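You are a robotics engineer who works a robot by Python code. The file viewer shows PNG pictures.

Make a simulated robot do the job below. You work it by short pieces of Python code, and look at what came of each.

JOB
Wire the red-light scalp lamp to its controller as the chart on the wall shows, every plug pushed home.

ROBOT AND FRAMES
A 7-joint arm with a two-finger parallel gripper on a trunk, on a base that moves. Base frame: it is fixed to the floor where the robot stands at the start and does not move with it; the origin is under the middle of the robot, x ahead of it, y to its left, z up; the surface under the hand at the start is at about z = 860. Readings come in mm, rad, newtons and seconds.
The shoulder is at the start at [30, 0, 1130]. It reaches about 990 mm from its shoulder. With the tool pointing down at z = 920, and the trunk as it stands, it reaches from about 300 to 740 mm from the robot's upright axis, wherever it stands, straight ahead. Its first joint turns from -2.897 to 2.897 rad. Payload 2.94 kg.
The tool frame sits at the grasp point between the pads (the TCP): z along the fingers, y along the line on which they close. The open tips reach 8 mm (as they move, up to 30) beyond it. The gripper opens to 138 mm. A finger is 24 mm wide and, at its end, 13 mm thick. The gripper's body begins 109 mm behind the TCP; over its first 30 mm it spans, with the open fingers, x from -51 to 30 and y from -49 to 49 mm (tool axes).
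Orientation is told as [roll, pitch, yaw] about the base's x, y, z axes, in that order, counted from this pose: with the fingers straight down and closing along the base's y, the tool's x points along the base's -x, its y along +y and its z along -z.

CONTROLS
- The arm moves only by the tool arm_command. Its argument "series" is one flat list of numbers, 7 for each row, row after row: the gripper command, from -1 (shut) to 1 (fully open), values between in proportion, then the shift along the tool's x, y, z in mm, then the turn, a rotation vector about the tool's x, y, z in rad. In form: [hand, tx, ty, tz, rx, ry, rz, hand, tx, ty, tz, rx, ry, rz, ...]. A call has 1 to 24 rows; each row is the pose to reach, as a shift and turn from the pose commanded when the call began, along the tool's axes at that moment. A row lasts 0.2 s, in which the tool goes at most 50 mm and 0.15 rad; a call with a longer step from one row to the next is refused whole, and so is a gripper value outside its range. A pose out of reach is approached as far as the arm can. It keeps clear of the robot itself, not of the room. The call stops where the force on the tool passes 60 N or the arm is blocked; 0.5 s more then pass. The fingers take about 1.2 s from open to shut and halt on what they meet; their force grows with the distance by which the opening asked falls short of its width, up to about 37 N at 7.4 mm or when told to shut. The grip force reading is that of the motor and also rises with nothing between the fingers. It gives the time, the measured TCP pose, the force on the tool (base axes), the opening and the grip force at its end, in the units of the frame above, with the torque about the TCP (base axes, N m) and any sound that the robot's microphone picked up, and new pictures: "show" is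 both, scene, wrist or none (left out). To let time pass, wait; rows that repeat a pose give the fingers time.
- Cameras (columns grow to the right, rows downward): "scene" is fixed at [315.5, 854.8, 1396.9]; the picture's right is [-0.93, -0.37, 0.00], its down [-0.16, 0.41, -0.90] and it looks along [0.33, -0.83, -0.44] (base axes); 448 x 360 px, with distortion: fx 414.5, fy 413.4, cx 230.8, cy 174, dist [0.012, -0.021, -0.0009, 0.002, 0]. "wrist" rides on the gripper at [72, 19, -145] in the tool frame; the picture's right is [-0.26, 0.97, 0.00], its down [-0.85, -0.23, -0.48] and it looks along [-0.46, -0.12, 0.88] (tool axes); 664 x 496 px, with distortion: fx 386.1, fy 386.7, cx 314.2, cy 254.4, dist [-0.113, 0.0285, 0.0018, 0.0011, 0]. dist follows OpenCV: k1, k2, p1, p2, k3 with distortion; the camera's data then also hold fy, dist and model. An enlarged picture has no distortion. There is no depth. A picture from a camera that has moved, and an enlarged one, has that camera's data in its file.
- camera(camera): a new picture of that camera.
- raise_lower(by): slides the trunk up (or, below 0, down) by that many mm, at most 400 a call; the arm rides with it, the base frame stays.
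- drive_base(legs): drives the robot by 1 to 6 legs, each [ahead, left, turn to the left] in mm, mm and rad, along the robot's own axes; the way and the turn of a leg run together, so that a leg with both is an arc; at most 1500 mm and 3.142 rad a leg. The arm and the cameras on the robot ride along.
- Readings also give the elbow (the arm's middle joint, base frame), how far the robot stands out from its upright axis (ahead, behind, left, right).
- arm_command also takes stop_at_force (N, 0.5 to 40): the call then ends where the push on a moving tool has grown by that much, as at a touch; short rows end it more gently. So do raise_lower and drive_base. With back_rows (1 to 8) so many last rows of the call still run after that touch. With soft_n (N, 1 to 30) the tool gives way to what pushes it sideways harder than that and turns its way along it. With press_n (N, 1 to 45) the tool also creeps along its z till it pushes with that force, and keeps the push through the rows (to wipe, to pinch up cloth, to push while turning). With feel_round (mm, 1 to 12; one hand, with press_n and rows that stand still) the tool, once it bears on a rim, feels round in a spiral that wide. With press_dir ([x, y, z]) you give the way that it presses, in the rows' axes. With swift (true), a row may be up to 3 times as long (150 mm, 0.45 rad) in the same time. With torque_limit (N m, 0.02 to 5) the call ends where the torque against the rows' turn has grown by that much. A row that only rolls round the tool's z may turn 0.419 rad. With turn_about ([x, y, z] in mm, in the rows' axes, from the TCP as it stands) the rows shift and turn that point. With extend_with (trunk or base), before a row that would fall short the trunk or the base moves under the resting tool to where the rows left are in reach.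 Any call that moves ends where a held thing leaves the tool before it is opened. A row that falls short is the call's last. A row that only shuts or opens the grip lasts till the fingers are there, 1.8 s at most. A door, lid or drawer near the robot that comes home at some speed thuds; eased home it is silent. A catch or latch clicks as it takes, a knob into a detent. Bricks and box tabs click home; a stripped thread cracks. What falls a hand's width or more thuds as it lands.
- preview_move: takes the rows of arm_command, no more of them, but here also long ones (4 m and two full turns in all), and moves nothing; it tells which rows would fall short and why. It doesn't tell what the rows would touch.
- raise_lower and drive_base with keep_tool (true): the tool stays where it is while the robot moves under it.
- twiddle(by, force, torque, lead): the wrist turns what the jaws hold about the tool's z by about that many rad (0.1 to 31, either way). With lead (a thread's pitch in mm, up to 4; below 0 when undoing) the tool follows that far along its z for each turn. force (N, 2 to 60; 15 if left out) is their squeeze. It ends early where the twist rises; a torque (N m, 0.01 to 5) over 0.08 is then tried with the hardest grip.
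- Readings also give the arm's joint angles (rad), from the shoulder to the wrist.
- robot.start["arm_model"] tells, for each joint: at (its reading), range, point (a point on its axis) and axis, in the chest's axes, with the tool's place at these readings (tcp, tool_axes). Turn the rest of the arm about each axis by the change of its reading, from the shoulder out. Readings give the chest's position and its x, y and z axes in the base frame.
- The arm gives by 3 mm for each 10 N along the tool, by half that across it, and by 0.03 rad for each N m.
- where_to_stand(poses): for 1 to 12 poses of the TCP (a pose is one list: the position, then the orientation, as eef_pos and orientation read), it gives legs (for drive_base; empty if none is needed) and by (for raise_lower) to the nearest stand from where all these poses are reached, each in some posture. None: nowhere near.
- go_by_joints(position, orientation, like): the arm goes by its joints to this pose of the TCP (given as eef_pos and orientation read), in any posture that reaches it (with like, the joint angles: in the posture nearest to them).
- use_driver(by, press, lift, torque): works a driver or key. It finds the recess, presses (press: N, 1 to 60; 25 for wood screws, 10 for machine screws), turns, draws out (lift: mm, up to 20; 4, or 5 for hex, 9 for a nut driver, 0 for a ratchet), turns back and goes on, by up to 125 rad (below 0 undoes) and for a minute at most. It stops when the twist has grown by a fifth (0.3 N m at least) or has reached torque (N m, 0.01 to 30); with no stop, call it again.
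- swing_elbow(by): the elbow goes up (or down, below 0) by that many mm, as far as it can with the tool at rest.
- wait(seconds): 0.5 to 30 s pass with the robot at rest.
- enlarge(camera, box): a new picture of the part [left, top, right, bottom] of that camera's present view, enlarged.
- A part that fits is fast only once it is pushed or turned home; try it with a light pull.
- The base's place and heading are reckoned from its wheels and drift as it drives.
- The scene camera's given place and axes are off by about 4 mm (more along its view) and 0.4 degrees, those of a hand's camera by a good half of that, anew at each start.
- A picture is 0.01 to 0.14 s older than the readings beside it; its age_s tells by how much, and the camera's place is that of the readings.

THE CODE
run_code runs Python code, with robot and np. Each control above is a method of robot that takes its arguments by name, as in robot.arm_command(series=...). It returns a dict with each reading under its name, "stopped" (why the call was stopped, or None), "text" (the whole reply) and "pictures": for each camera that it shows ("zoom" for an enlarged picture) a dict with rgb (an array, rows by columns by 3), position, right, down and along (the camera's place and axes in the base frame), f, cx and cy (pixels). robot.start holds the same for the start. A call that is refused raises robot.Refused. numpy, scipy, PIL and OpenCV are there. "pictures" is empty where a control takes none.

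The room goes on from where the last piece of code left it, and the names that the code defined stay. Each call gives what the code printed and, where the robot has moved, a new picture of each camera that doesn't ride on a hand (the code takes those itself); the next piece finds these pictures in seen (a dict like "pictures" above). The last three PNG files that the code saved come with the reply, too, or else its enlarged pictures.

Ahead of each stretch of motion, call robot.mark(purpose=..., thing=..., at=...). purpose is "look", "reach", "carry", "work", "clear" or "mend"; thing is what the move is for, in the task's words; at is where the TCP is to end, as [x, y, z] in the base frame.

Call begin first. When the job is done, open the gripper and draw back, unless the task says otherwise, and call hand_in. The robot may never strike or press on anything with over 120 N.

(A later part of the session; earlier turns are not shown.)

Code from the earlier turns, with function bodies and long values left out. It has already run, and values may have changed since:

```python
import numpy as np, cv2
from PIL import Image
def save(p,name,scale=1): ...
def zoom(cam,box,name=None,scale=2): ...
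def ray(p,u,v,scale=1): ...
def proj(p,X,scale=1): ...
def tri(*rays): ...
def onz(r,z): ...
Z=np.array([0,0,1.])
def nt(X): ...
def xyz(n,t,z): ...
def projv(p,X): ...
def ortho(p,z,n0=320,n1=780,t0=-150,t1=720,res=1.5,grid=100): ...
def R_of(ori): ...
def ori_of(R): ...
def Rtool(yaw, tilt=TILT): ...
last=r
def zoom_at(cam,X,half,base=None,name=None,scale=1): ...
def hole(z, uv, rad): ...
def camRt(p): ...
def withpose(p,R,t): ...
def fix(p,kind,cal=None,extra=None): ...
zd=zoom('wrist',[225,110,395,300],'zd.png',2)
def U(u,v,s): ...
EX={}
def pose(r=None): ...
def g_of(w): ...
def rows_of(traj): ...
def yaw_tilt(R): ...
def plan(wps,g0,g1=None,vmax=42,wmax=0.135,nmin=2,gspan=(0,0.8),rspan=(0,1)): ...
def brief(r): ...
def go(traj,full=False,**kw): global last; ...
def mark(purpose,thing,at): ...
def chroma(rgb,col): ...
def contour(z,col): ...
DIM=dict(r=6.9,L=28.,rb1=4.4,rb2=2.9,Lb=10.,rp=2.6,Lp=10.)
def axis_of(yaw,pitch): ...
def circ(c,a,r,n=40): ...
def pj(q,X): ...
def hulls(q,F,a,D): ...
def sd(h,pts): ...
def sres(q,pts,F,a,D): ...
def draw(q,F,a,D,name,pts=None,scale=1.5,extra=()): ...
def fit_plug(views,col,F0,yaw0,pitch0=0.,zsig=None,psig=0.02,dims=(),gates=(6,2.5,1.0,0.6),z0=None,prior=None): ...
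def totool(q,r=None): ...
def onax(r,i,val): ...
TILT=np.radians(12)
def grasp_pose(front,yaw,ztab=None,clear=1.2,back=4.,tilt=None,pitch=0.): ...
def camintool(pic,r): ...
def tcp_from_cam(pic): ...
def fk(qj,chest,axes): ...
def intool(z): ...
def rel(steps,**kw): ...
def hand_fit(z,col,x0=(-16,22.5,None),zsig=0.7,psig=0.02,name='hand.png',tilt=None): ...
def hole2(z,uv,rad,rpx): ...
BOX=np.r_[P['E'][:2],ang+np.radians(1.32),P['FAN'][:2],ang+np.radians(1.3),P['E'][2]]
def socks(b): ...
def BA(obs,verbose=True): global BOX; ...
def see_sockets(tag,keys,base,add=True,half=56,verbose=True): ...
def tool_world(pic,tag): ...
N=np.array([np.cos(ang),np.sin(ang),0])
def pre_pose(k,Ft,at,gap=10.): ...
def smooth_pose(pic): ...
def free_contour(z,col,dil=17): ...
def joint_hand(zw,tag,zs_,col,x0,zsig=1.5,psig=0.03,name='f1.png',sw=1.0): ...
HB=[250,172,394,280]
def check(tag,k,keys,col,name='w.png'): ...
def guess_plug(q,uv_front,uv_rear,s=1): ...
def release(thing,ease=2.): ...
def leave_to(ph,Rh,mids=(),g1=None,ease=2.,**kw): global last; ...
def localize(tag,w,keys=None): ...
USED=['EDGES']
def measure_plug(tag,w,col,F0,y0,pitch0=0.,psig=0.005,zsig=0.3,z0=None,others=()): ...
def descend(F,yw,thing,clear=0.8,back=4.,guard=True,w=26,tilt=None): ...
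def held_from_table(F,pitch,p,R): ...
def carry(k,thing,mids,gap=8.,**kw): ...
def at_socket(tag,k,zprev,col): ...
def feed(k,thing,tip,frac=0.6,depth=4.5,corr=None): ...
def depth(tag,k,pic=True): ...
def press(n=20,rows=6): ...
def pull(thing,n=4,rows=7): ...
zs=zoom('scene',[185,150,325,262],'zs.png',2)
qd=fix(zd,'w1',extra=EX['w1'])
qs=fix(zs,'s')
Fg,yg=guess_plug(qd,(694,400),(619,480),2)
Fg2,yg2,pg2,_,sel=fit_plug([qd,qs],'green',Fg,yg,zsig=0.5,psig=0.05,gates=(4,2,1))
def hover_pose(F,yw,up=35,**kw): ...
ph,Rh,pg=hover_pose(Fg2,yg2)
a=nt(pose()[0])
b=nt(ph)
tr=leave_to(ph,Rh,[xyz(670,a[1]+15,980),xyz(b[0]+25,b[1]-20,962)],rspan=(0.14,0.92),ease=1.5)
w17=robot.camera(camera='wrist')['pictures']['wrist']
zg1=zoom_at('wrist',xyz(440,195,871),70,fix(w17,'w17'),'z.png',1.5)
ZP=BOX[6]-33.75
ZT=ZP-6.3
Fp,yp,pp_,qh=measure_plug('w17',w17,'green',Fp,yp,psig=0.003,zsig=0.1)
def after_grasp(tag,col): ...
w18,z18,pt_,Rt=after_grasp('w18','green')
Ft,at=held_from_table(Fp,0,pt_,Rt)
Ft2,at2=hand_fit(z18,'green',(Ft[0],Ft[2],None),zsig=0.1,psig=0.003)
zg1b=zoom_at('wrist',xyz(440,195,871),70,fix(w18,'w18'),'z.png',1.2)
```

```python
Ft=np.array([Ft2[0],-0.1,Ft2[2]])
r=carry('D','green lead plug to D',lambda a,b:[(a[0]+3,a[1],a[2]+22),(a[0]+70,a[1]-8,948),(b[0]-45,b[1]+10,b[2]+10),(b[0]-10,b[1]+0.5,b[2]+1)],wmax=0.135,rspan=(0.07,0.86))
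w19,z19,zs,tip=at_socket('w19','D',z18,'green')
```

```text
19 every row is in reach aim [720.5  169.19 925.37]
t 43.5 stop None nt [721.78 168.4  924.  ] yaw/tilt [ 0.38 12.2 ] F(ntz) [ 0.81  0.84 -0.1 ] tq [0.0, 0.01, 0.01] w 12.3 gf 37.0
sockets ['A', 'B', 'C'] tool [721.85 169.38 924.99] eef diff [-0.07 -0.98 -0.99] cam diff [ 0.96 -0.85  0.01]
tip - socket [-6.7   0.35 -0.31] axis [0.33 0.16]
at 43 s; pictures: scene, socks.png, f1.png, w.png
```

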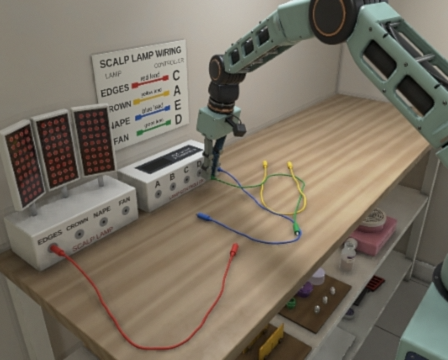

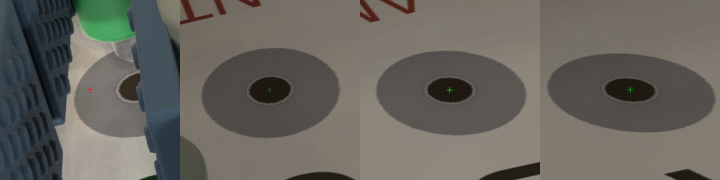

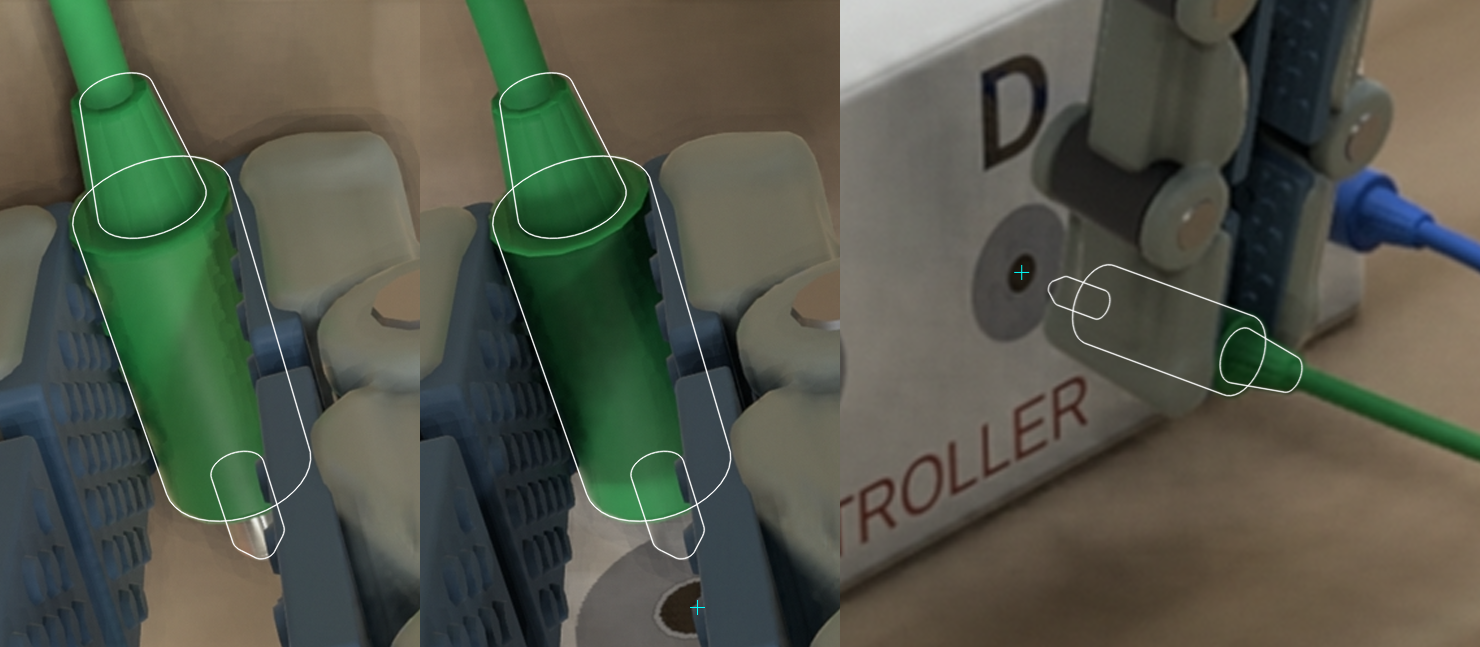

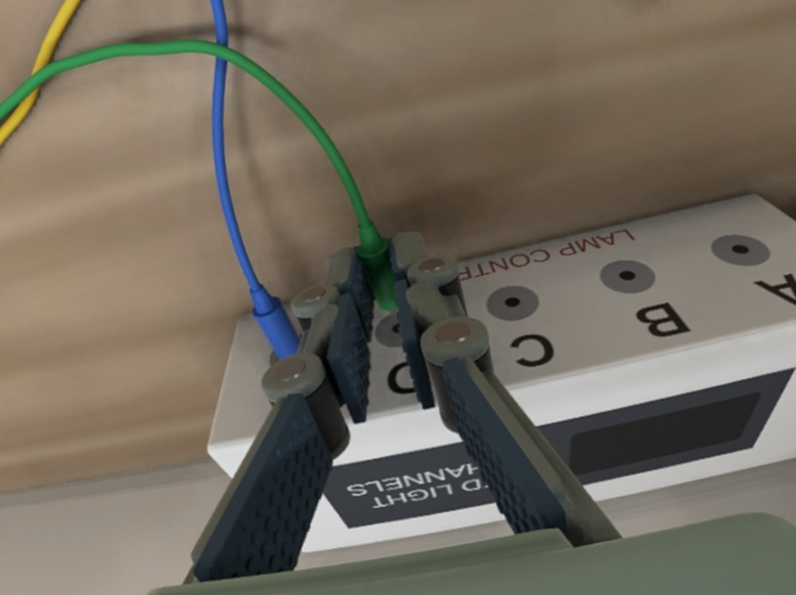

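```python
tagn=[20]
def tg(): tagn[0]+=1; return 'w%d'%tagn[0]
def plug_in(k,name,tip,**kw):
    r=feed(k,name+' into '+k,tip,**kw)
    e,w=depth(tg(),k)
    if e[0]<-8: print('NOT IN'); return False
    r=press(); snap='snap' in r['text']; e,w=depth(tg(),k)
    if not snap or e[0]<-1.3: print('NOT HOME'); return False
    r=pull(name+' in '+k); e,w=depth(tg(),k)
    if e[0]<-1.6 or nt(r['ft_force'])[0]<2.5: print('CHECK PULL'); return False
    USED.append(k); return True
def overview():
    s=robot.camera(camera='scene')['pictures']['scene']
    Image.fromarray(ortho(fix(s,'s'),868,res=1.3)).save('o2.png')
ok=plug_in('D','green lead plug',tip); print(ok)
zs=zoom('scene',[185,150,325,262],'zs.png',2); overview()
```

```text
t 44.8 stop None nt [730.23 168.93 925.6 ] yaw/tilt [ 0.22 11.8 ] F(ntz) [-5.12 -1.39  0.5 ] tq [0.01, 0.15, -0.01] w 12.3 gf 36.3
sockets ['A', 'B', 'C'] tool [731.34 169.01 926.19] eef diff [-1.11 -0.08 -0.59] cam diff [-0.09  0.4   0.52]
front - socket [-6.82 -0.19  0.71]
t 46.3 stop None nt [736.86 167.41 925.9 ] yaw/tilt [ 0.34 10.83] F(ntz) [-19.45  -0.09   2.8 ] tq [0.15, 0.35, -0.02] w 12.3 gf 36.6
['heard: snap']
sockets ['B', 'C'] tool [738.35 168.94 926.21] eef diff [-1.49 -1.53 -0.31] cam diff [-0.43 -1.41 -0.84]
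front - socket [-0.12 -0.14  0.49]
t 47.9 stop None nt [736.06 167.71 924.5 ] yaw/tilt [ 0.11 12.43] F(ntz) [ 4.13 -2.61 -0.7 ] tq [-0.08, -0.08, 0.0] w 12.3 gf 36.9
[]
sockets ['A', 'B', 'C'] tool [737.06 169.08 925.62] eef diff [-1.   -1.37 -1.12] cam diff [ 0.21 -0.66  0.93]
front - socket [-0.84 -0.14  0.42]
True
at 48 s; pictures: scene, w.png, zs.png, o2.png
```

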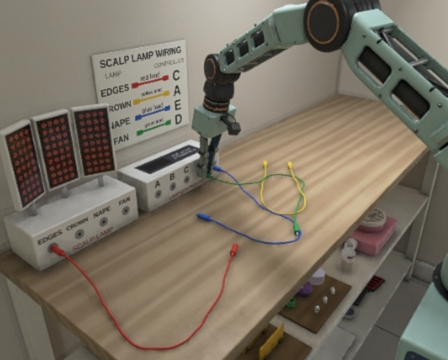

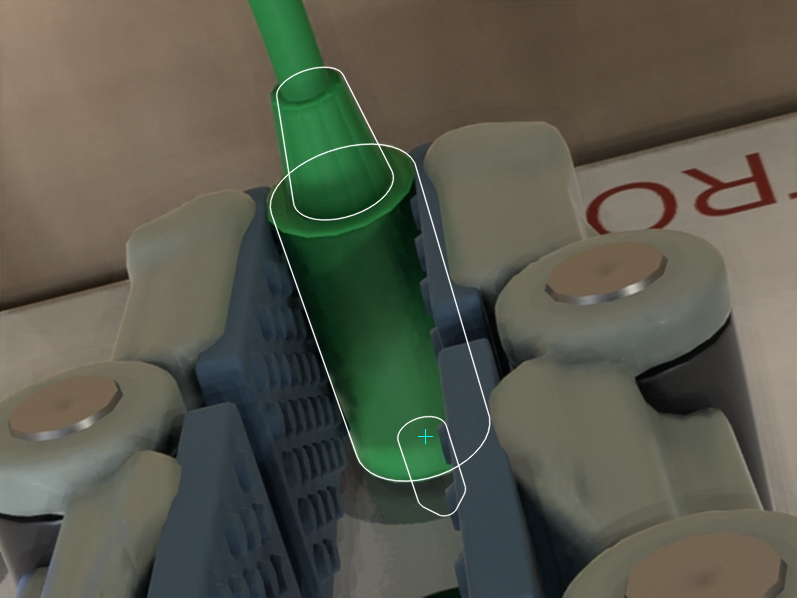

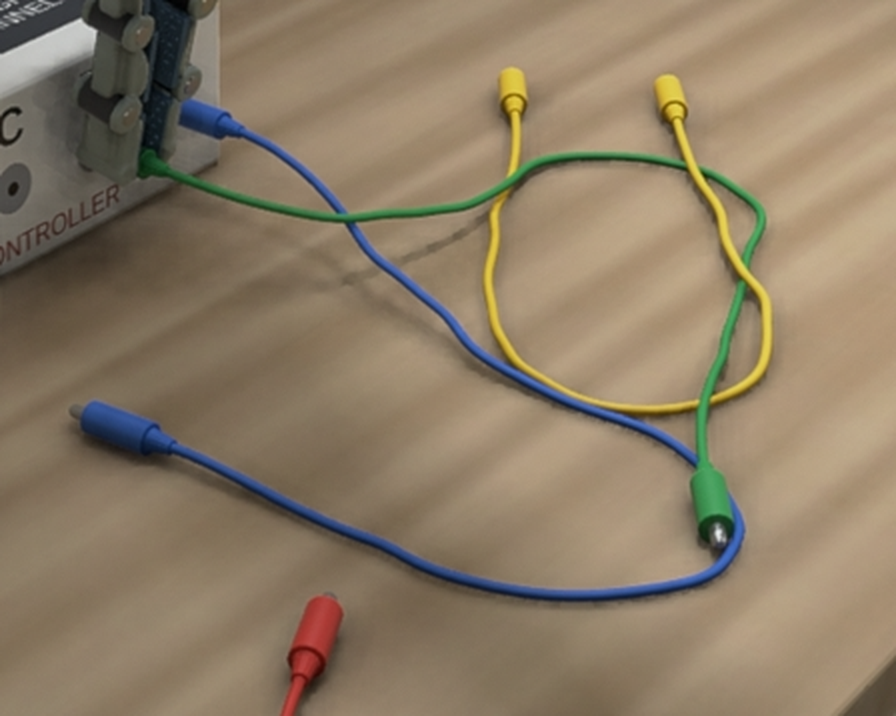

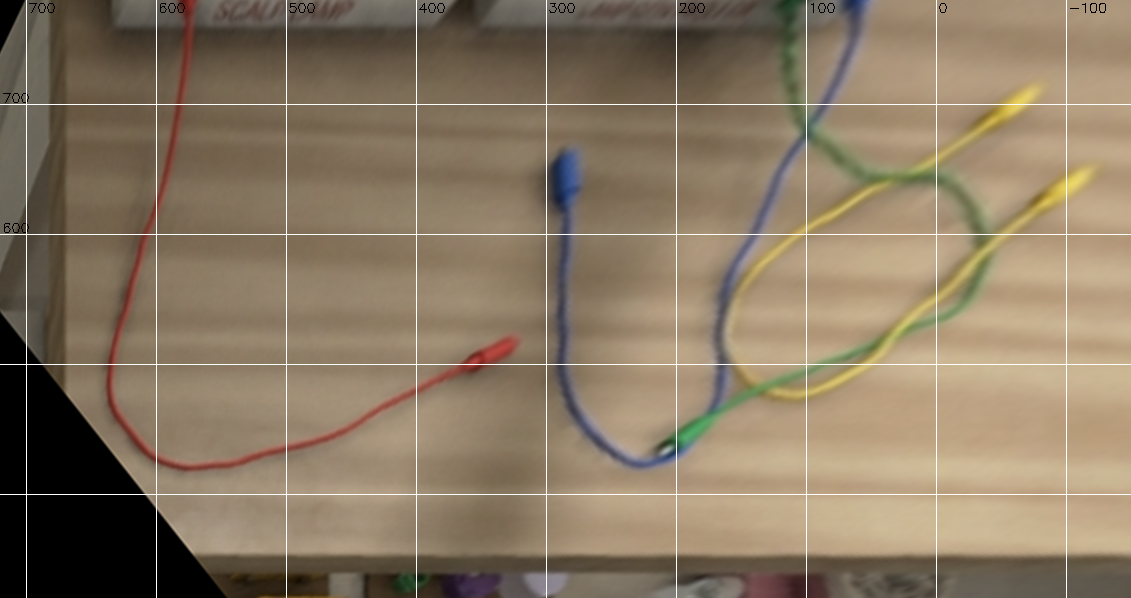

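```python
qa=fix(zg1,'w17'); qb=fix(zg1b,'w18'); zsg=zoom('scene',[262,200,337,260]); qs=fix(zsg,'s')
Fg,yg=guess_plug(qa,(478,545),(440,262),1.5)
Fg1,yg1,pg1,_,sel=fit_plug([qa],'green',Fg,yg,zsig=0.2,psig=0.005,gates=(4,2,1))
Fg1b,yg1b,pg1b,_,sel=fit_plug([qb],'green',Fg1,yg1,zsig=0.2,psig=0.005,gates=(4,2,1))
Fg1c,yg1c,pg1c,_,sel=fit_plug([qa,qb,qs],'green',Fg1,yg1,zsig=1,psig=0.1,gates=(4,2,1))
h=axis_of(yg1,0); l=np.cross(Z,h)
for uv in [(440,33),(520,190),(560,280),(582,400),(560,520),(520,625)]:
    X=onz(ray(qa,*uv,1.5),ZT+2.8)-Fg1; print('blue outer edge: along',round(X@h,1),'side',round(X@l,1))
_=draw(qs,Fg1c,axis_of(yg1c,pg1c),DIM,'f1.png',scale=2)
```

```text
fit [432.24 207.88 870.33] yaw 126.95 pitch 0.07 {} rms [0.217] [300]
fit [430.21 208.74 870.33] yaw 126.76 pitch 0.2 {} rms [0.216] [281]
fit [433.39 207.33 873.17] yaw 126.54 pitch 1.27 {} rms [0.452, 0.64, 0.691] [299, 325, 183]
blue outer edge: along -43.8 side 3.3
blue outer edge: along -28.5 side 7.7
blue outer edge: along -19.3 side 10.0
blue outer edge: along -7.2 side 10.7
blue outer edge: along 4.1 side 7.9
blue outer edge: along 13.9 side 3.4
at 48 s; pictures: f1.png
```

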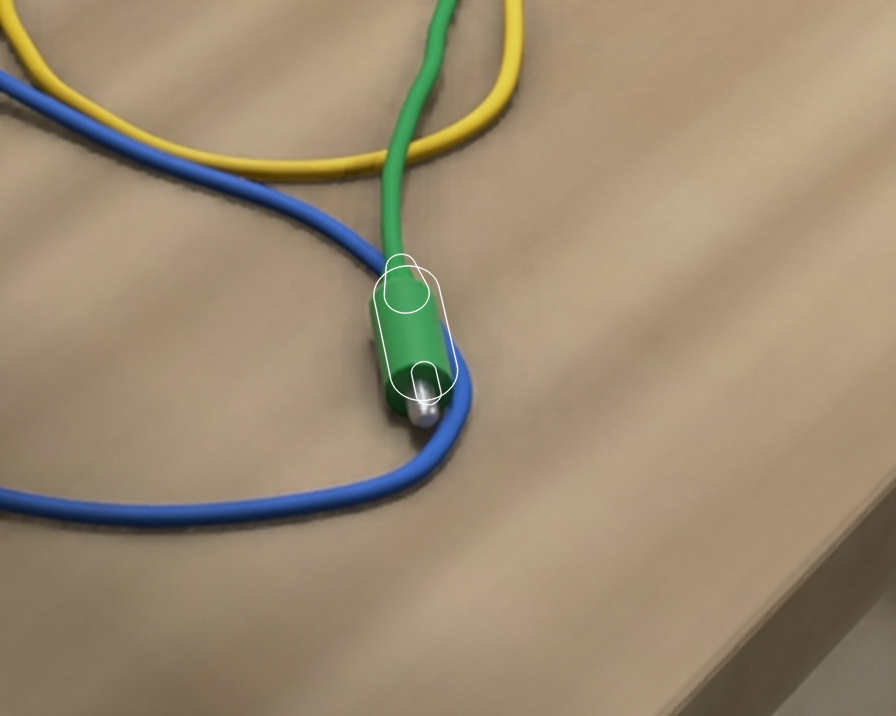

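```python
for zz in (z18,z19): hand_fit(zz,'green',(-15.7,25.0,None),zsig=0.1,psig=0.2)
fit_plug([qh],'green',Fp,yp,zsig=0.1,psig=0.2,gates=(1.2,0.6))
fit_plug([qa],'green',Fg1,yg1,zsig=0.1,psig=0.2,gates=(1.2,0.6)); fit_plug([qb],'green',Fg1b,yg1,zsig=0.1,psig=0.2,gates=(1.2,0.6))
ph,Rh,pg=hover_pose(Fg1,yg1); print(nt(ph),nt(pg))
last['eef_pos']=list(pose()[0]-1.5*N)
a=nt(pose()[0]); b=nt(ph)
tr=leave_to(ph,Rh,[xyz(660,a[1]+3,985),xyz(b[0]+35,b[1]-12,965)],rspan=(0.11,0.92),ease=1.5)
print(len(tr),robot.preview_move(series=rows_of(tr))['text'])
assert len(tr)<=24
mark('reach','green lead plug',pg)
r=go(tr)
wA=robot.camera(camera='wrist')['pictures']['wrist']; save(wA,'w.png',1.2); t_=tg()
localize(t_,wA)
Fp,yp,pp_,qh=measure_plug(t_,wA,'green',Fg1,yg1,psig=0.2,zsig=0.1)
```

```text
in hand [-16.45   0.5   25.  ] pitch 4.7370302185346524 yaw 2.736172823412878 rms 0.18516147841693292 326
in hand [-17.9    0.3   25.01] pitch -8.286484601442295 yaw 3.9219523221189925 rms 0.16521208598526205 322
fit [508.72 243.3  870.45] yaw 121.54 pitch 3.11 {} rms [0.141] [256]
fit [432.18 207.92 870.3 ] yaw 126.96 pitch 0.11 {} rms [0.192] [297]
fit [430.04 208.92 870.31] yaw 126.49 pitch 1.18 {} rms [0.177] [278]
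[449.08 185.48 925.27] [444.71 191.3  891.04]
23 every row is in reach
t 53.1 stop None nt [447.27 184.68 926.7 ] yaw/tilt [126.95  12.55] F(ntz) [-0.53  0.06 -0.9 ] tq [-0.01, 0.0, 0.02] w 31.9 gf 0.1
sockets [] tool [445.92 184.52 926.83] eef diff [ 1.35  0.16 -0.13] cam diff [0.36 0.21 0.25]
fit [432.28 209.21 870.46] yaw 127.52 pitch 5.12 {} rms [0.181] [260]
at 53 s; pictures: scene, hand.png, w.png, f1.png
```

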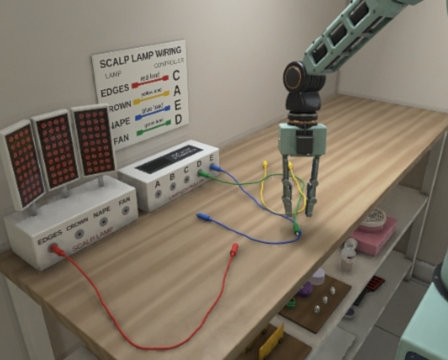

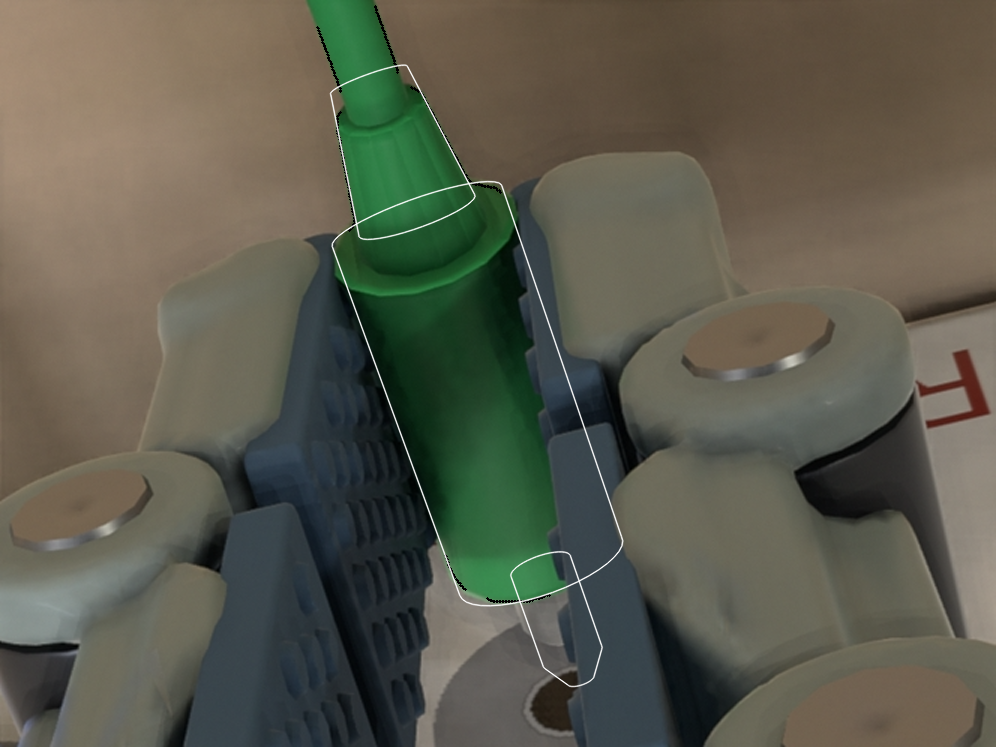

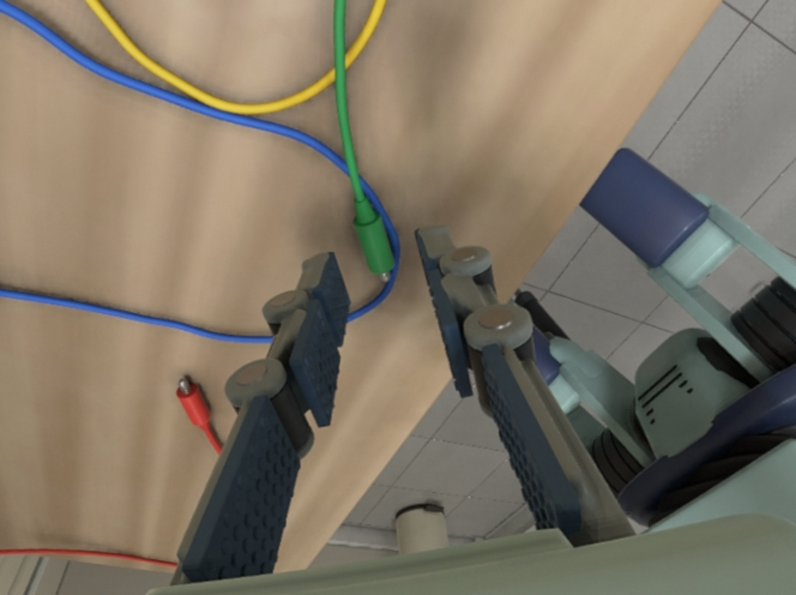

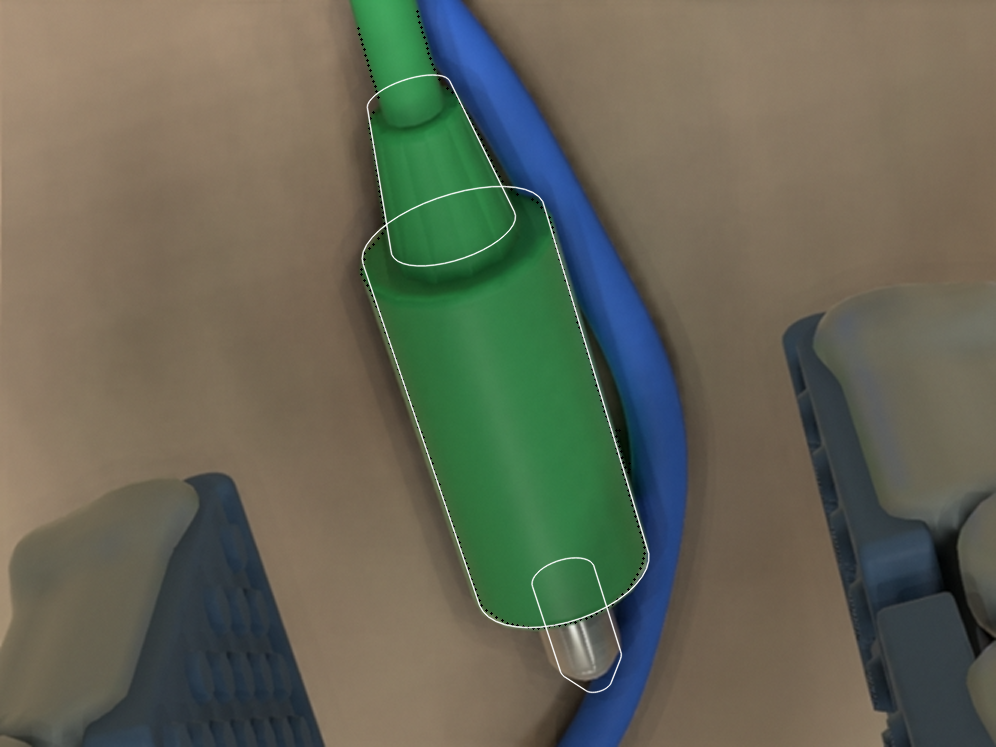

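```python
Fp,yp,pp_,qh=measure_plug(t_,wA,'green',Fp,yp,pitch0=np.radians(-1.5),psig=0.003,zsig=0.1)
r=descend(Fp,yp,'green lead plug',clear=2.3,guard=False,w=30)
t_=tg(); wB,zB,pt_,Rt=after_grasp(t_,'green')
print(Rt.T@(Fp-pt_))
Ft=np.array([-15.7,-0.1,25.0]); at=np.array([-np.cos(TILT),0,np.sin(TILT)])
a=draw(intool(z18),Ft,at,DIM,None,scale=1.5)[:,250:730]; b=draw(intool(zB),Ft,at,DIM,None,scale=1.5)[:,250:730]
Image.fromarray(np.hstack([a,b])).save('f2.png')
zsg=zoom('scene',[262,200,337,260],'zs.png',2)
```

```text
fit [432.74 208.6  870.47] yaw 126.82 pitch -1.46 {} rms [0.166] [257]
t 54.9 stop None nt [445.25 192.53 892.9 ] yaw/tilt [126.98  11.92] F(ntz) [ 0.03 -0.1  -0.9 ] tq [-0.01, 0.02, -0.01] w 12.5 gf 36.7
sockets [] tool [444.74 192.96 894.02] eef diff [ 0.51 -0.43 -1.12] cam diff [0.36 0.21 0.25]
[-14.76   0.38  26.94]
at 55 s; pictures: scene, f1.png, f2.png, zs.png
```

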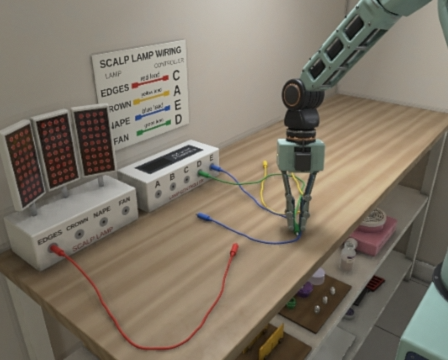

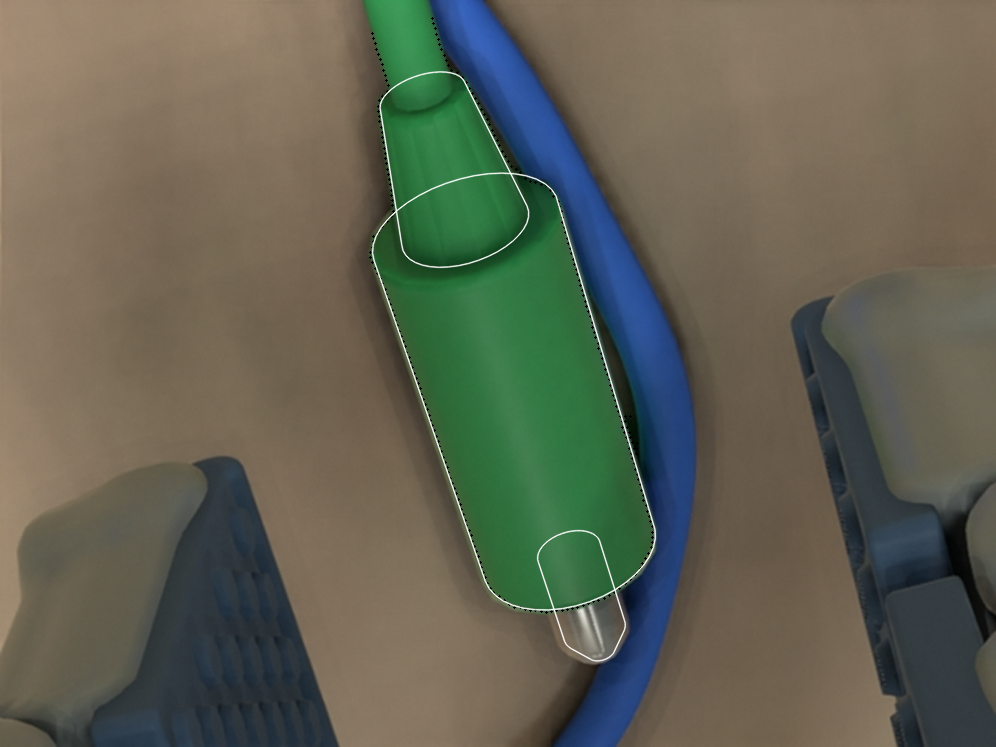

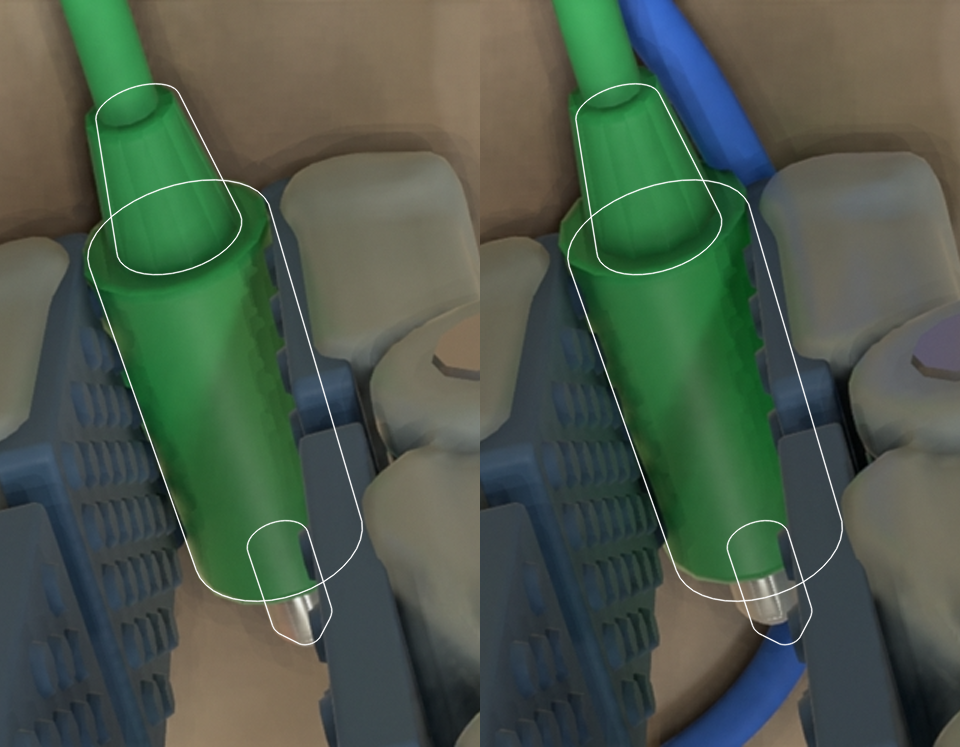

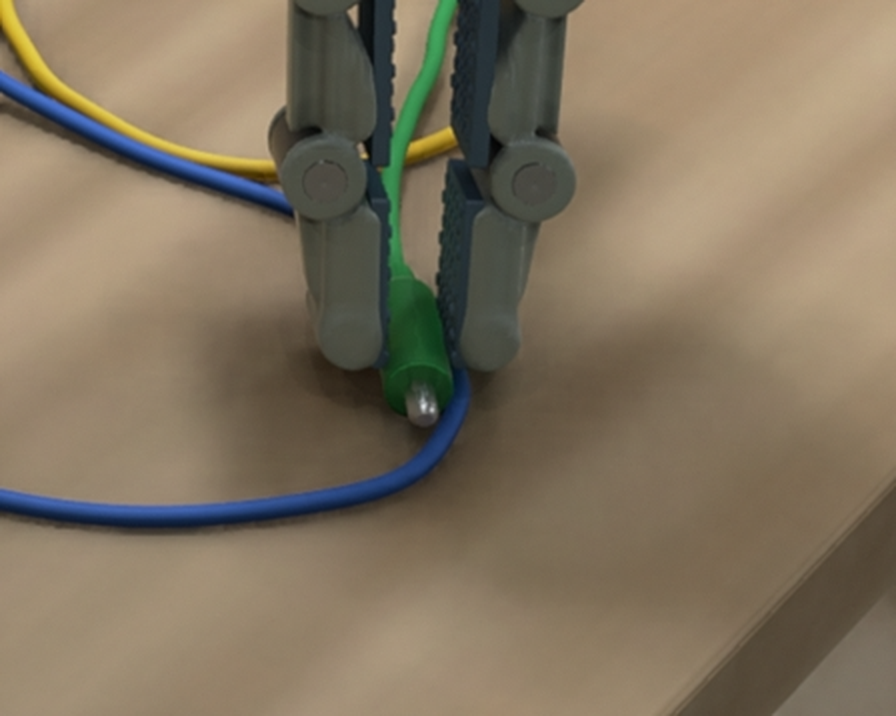

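```python
Ft2,at2=hand_fit(zB,'green',(-15,26.6,np.radians(12.6)),zsig=0.1,psig=0.002)
Ft=np.array([Ft2[0],-0.1,Ft2[2]]); at=np.array([-np.cos(np.radians(12.6)),0,np.sin(np.radians(12.6))])
pp,Rp=pre_pose('FAN',Ft,at,8); a=nt(pose()[0]); b=nt(pp)
mids=[(a[0]+1,a[1]+2,a[2]+25),(455,240,965),(490,350,1000),(580,425,1000),(665,425,955),(b[0]-10,b[1]+0.5,b[2]+2)]
r=carry('FAN','green lead plug to FAN',lambda a,b:mids,vmax=36,wmax=0.135,rspan=(0.06,0.8))
t_=tg(); wC,zC,zs,tip=at_socket(t_,'FAN',zB,'green'); overview()
```

```text
in hand [-14.72  -0.31  26.59] pitch 12.589297451942523 yaw 0.02688326612144839 rms 0.17486546617623958 379
22 every row is in reach aim [721.13 419.12 926.97]
t 59.8 stop None nt [720.86 416.91 925.6 ] yaw/tilt [ 0.14 12.78] F(ntz) [-0.75  0.11  0.  ] tq [0.0, 0.02, 0.02] w 12.5 gf 36.2
sockets ['A', 'B', 'CROWN', 'NAPE'] tool [721.84 418.79 926.52] eef diff [-0.98 -1.88 -0.92] cam diff [-0.15  0.58 -0.25]
tip - socket [-7.16 -0.25 -0.33] axis [0.1  0.24]
at 60 s; pictures: scene, f1.png, w.png, o2.png
```

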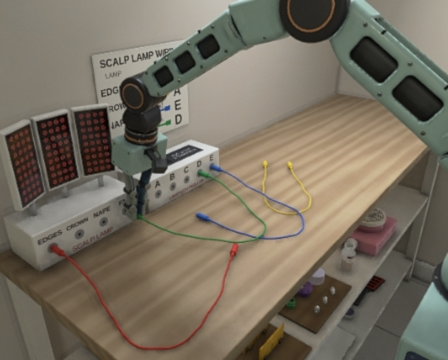

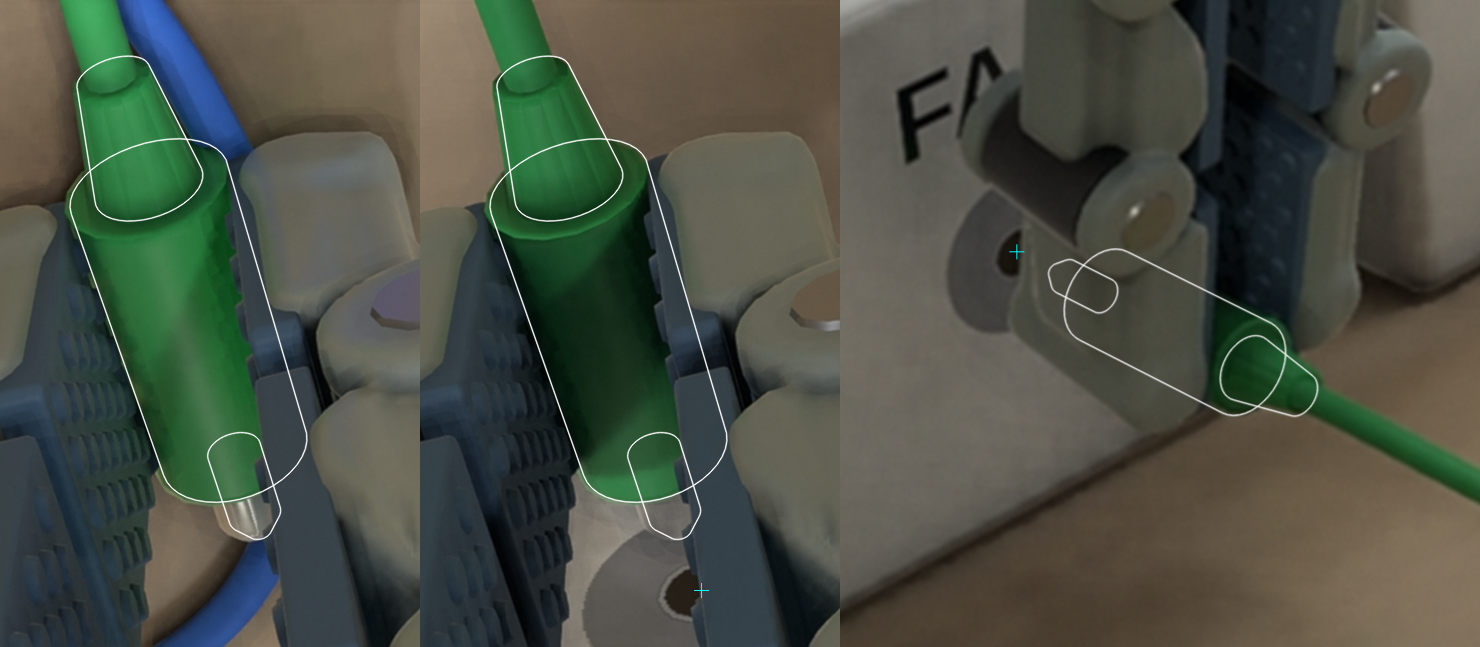

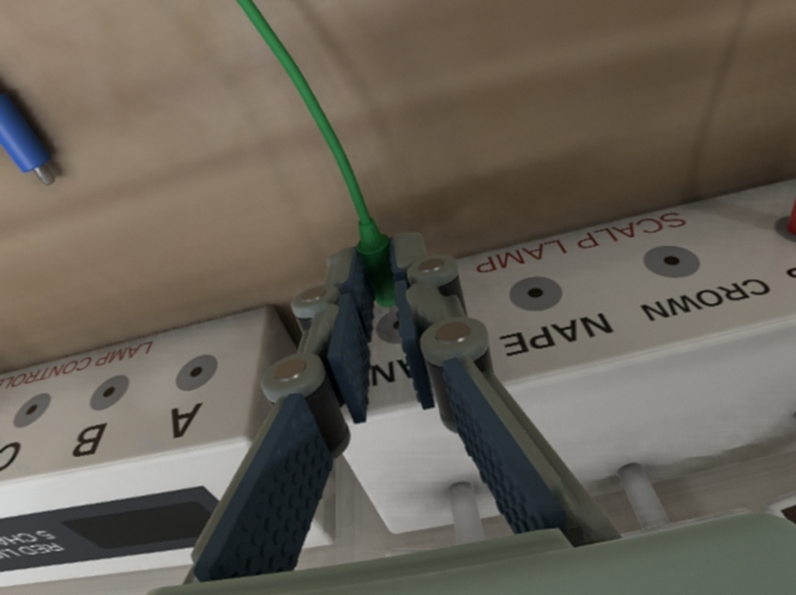

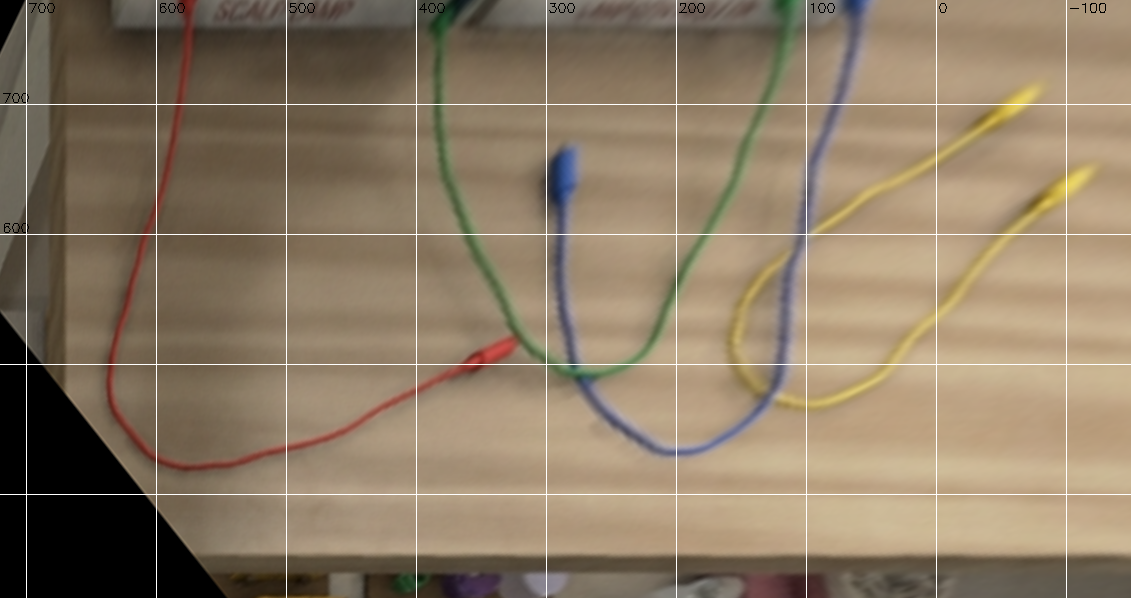

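```python
ok=plug_in('FAN','green lead plug',tip); print(ok)
zs=zoom('scene',[160,150,330,286],'zs.png',2); overview()
```

```text
t 61.2 stop None nt [730.91 419.21 928.7 ] yaw/tilt [ 0.14 12.32] F(ntz) [-4.75 -0.04 -0.1 ] tq [0.05, 0.08, -0.01] w 12.5 gf 36.7
sockets ['A', 'B', 'CROWN', 'NAPE'] tool [731.95 419.29 928.17] eef diff [-1.04 -0.08  0.53] cam diff [-0.45 -0.37  0.43]
front - socket [-6.68  0.23  1.13]
t 62.7 stop None nt [738.34 417.81 928.8 ] yaw/tilt [ 0.24 11.29] F(ntz) [-18.23  -0.38   3.  ] tq [0.11, 0.38, 0.01] w 12.1 gf 37.2
['heard: snap']
sockets ['A', 'B', 'CROWN', 'NAPE'] tool [738.96 419.46 928.32] eef diff [-0.62 -1.65  0.48] cam diff [ 0.67  0.15 -1.11]
front - socket [-0.01  0.33  0.99]
t 64.2 stop None nt [735.9  417.25 926.9 ] yaw/tilt [ 0.19 13.06] F(ntz) [ 4.28  0.64 -1.8 ] tq [-0.02, -0.07, 0.02] w 12.1 gf 36.3
[]
sockets ['A', 'B', 'CROWN', 'NAPE'] tool [737.3  419.44 927.66] eef diff [-1.4  -2.19 -0.76] cam diff [ 0.25 -0.14  0.33]
front - socket [-1.    0.35  0.9 ]
True
at 64 s; pictures: scene, w.png, zs.png, o2.png
```

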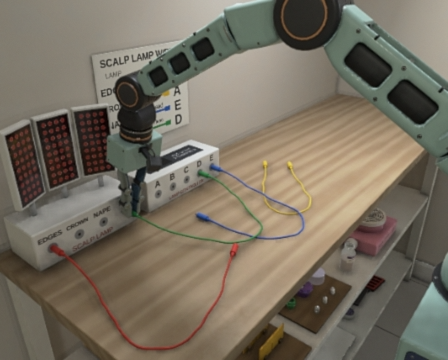

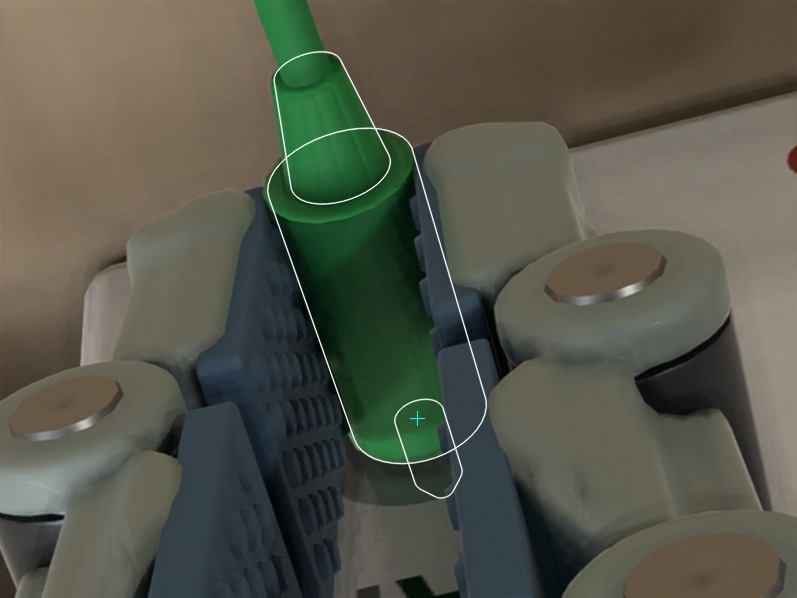

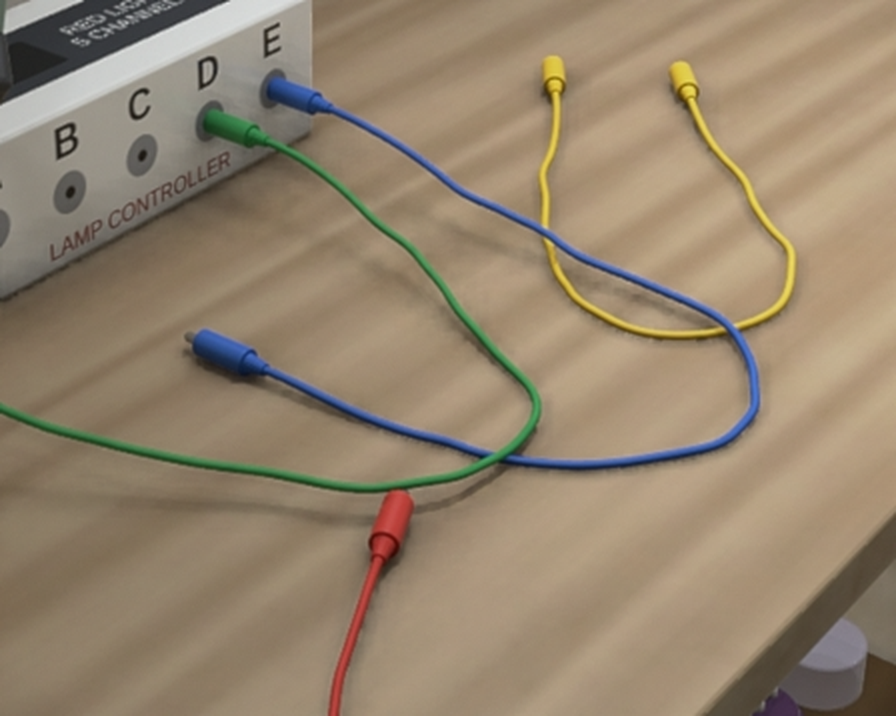

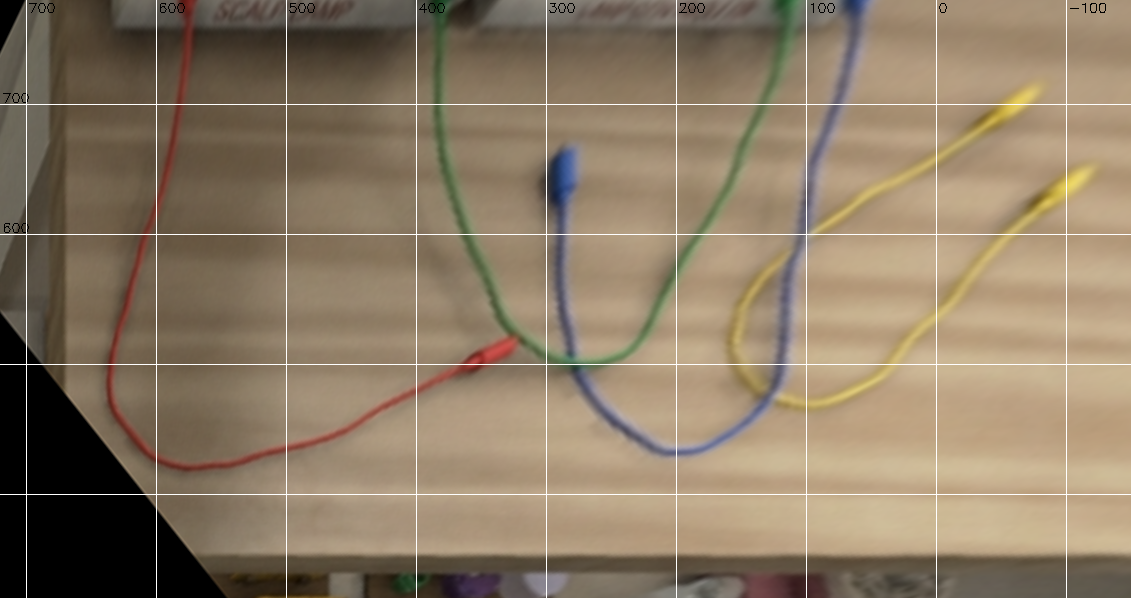

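```python
qs=fix(zs,'s')
Fb,yb=guess_plug(qs,(199,342),(246,361),2)
Fb2,yb2,_,_,sel=fit_plug([qs],'blue',Fb,yb,zsig=0.1,psig=0.003,gates=(5,3,1.5))
ph,Rh,pg=hover_pose(Fb2,yb2); print(nt(ph),nt(pg))
last['eef_pos']=list(pose()[0]-1.5*N)
a=nt(pose()[0]); b=nt(ph)
tr=leave_to(ph,Rh,[xyz(680,a[1]-50,972),xyz(b[0]+5,b[1]+25,952)],rspan=(0.2,0.92),ease=1.5)
print(len(tr),robot.preview_move(series=rows_of(tr))['text'])
mark('reach','blue lead plug',pg)
r=go(tr)
wA=robot.camera(camera='wrist')['pictures']['wrist']; save(wA,'w.png',1.2); t_=tg()
localize(t_,wA)
Fp,yp,pp_,qh=measure_plug(t_,wA,'blue',Fb2,yb2,psig=0.003,zsig=0.1)
```

```text
fit [655.18 289.62 870.44] yaw -1.14 pitch -0.11 {} rms [0.904] [178]
[627.16 290.17 925.27] [634.43 290.03 891.04]
10 every row is in reach
t 67.0 stop None nt [623.53 288.59 926.6 ] yaw/tilt [-1.45 11.46] F(ntz) [ 0.35  0.61 -0.8 ] tq [0.02, 0.0, -0.03] w 32.0 gf 0.0
sockets ['B', 'C', 'NAPE'] tool [625.16 289.2  927.45] eef diff [-1.63 -0.61 -0.85] cam diff [-1.16  0.42 -0.26]
fit [655.21 291.35 870.48] yaw 0.29 pitch 0.06 {} rms [0.179] [290]
at 67 s; pictures: scene, w.png, socks.png, f1.png
```

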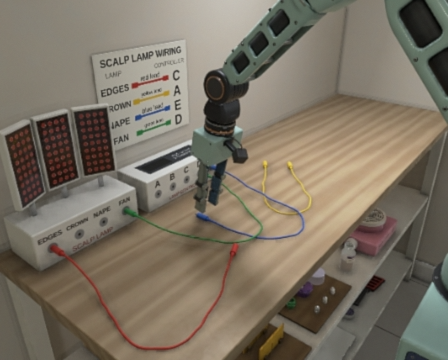

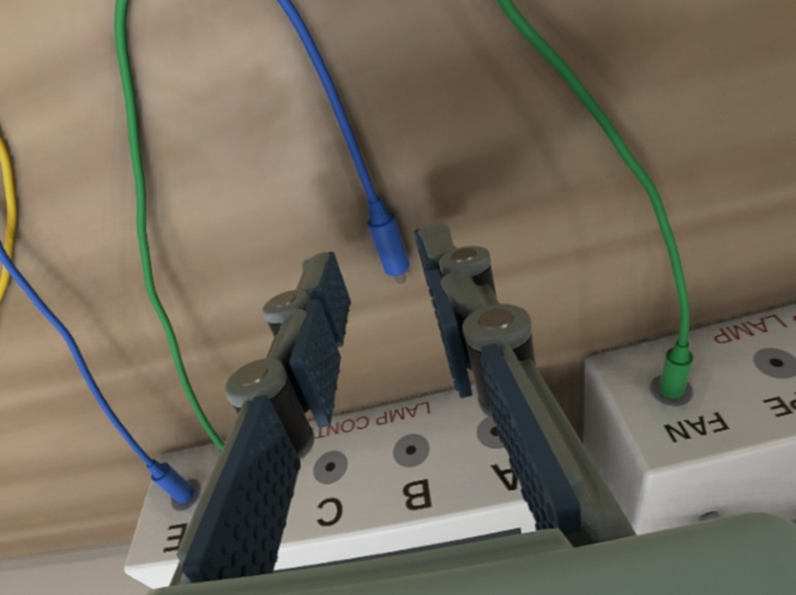

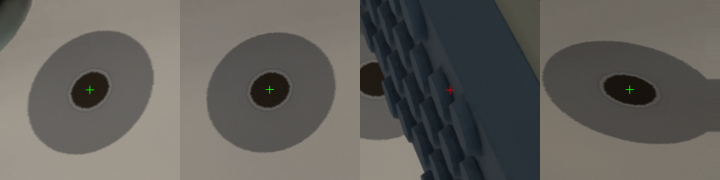

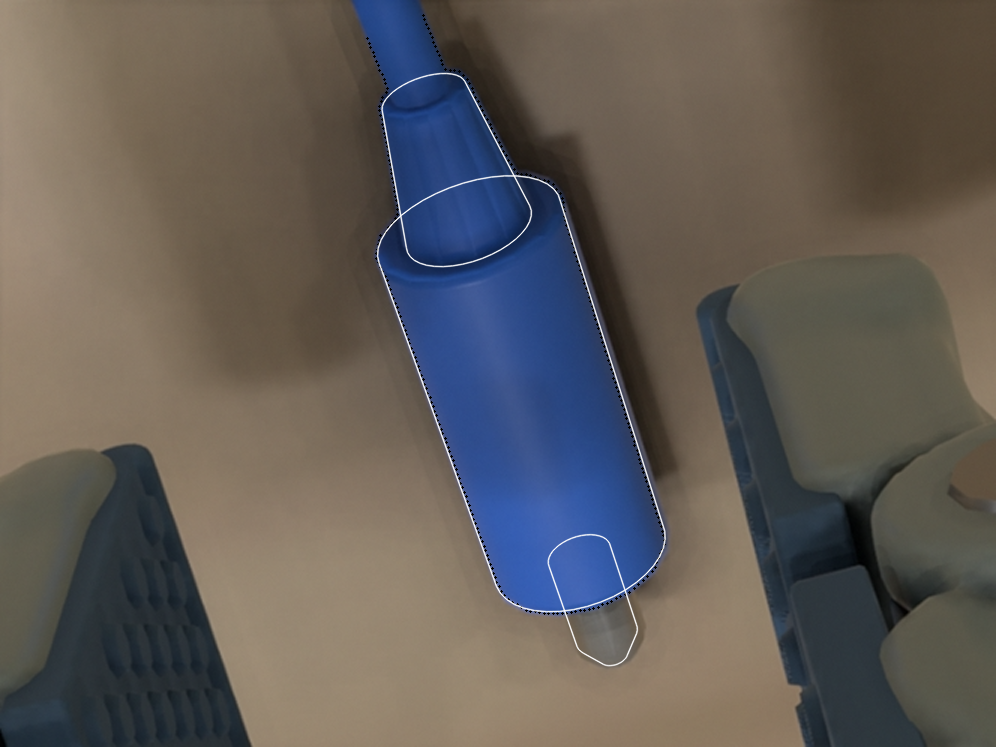

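```python
r=descend(Fp,yp,'blue lead plug',clear=0.8,guard=False)
t_=tg(); wB,zB,pt_,Rt=after_grasp(t_,'blue')
print(Rt.T@(Fp-pt_))
Ft,at=held_from_table(Fp,0,pt_,Rt); Ft[1]=-0.1
if 11.5<r['width']<13.6:
    r=carry('NAPE','blue lead plug to NAPE',lambda a,b:[(a[0]+1,a[1]+2,a[2]+22),(a[0]+12,a[1]+55,962),(668,b[1]-45,966),(b[0]-22,b[1]-2,b[2]+14),(b[0]-7,b[1],b[2]+2)],vmax=30)
    t_=tg(); wC,zC,zs,tip=at_socket(t_,'NAPE',zB,'blue'); overview()
```

```text
t 68.9 stop None nt [634.56 291.48 891.1 ] yaw/tilt [ 0.49 12.15] F(ntz) [ 0.78 -0.2   1.2 ] tq [-0.01, 0.05, 0.01] w 13.0 gf 36.9
sockets ['B'] tool [635.32 292.28 890.7 ] eef diff [-0.76 -0.8   0.4 ] cam diff [0.32 0.66 0.29]
[-15.26  -0.64  24.48]
11 every row is in reach aim [721.11 479.26 924.93]
t 71.5 stop None nt [719.68 477.51 923.5 ] yaw/tilt [ 0.41 12.32] F(ntz) [ 0.21 -0.77 -0.3 ] tq [0.01, 0.0, 0.04] w 12.6 gf 36.9
sockets ['A', 'CROWN'] tool [719.61 478.98 923.89] eef diff [ 0.06 -1.48 -0.39] cam diff [ 0.26 -0.56 -0.32]
tip - socket [-9.49 -0.07 -0.97] axis [0.32 0.11]
at 72 s; pictures: scene, f1.png, w.png, o2.png
```

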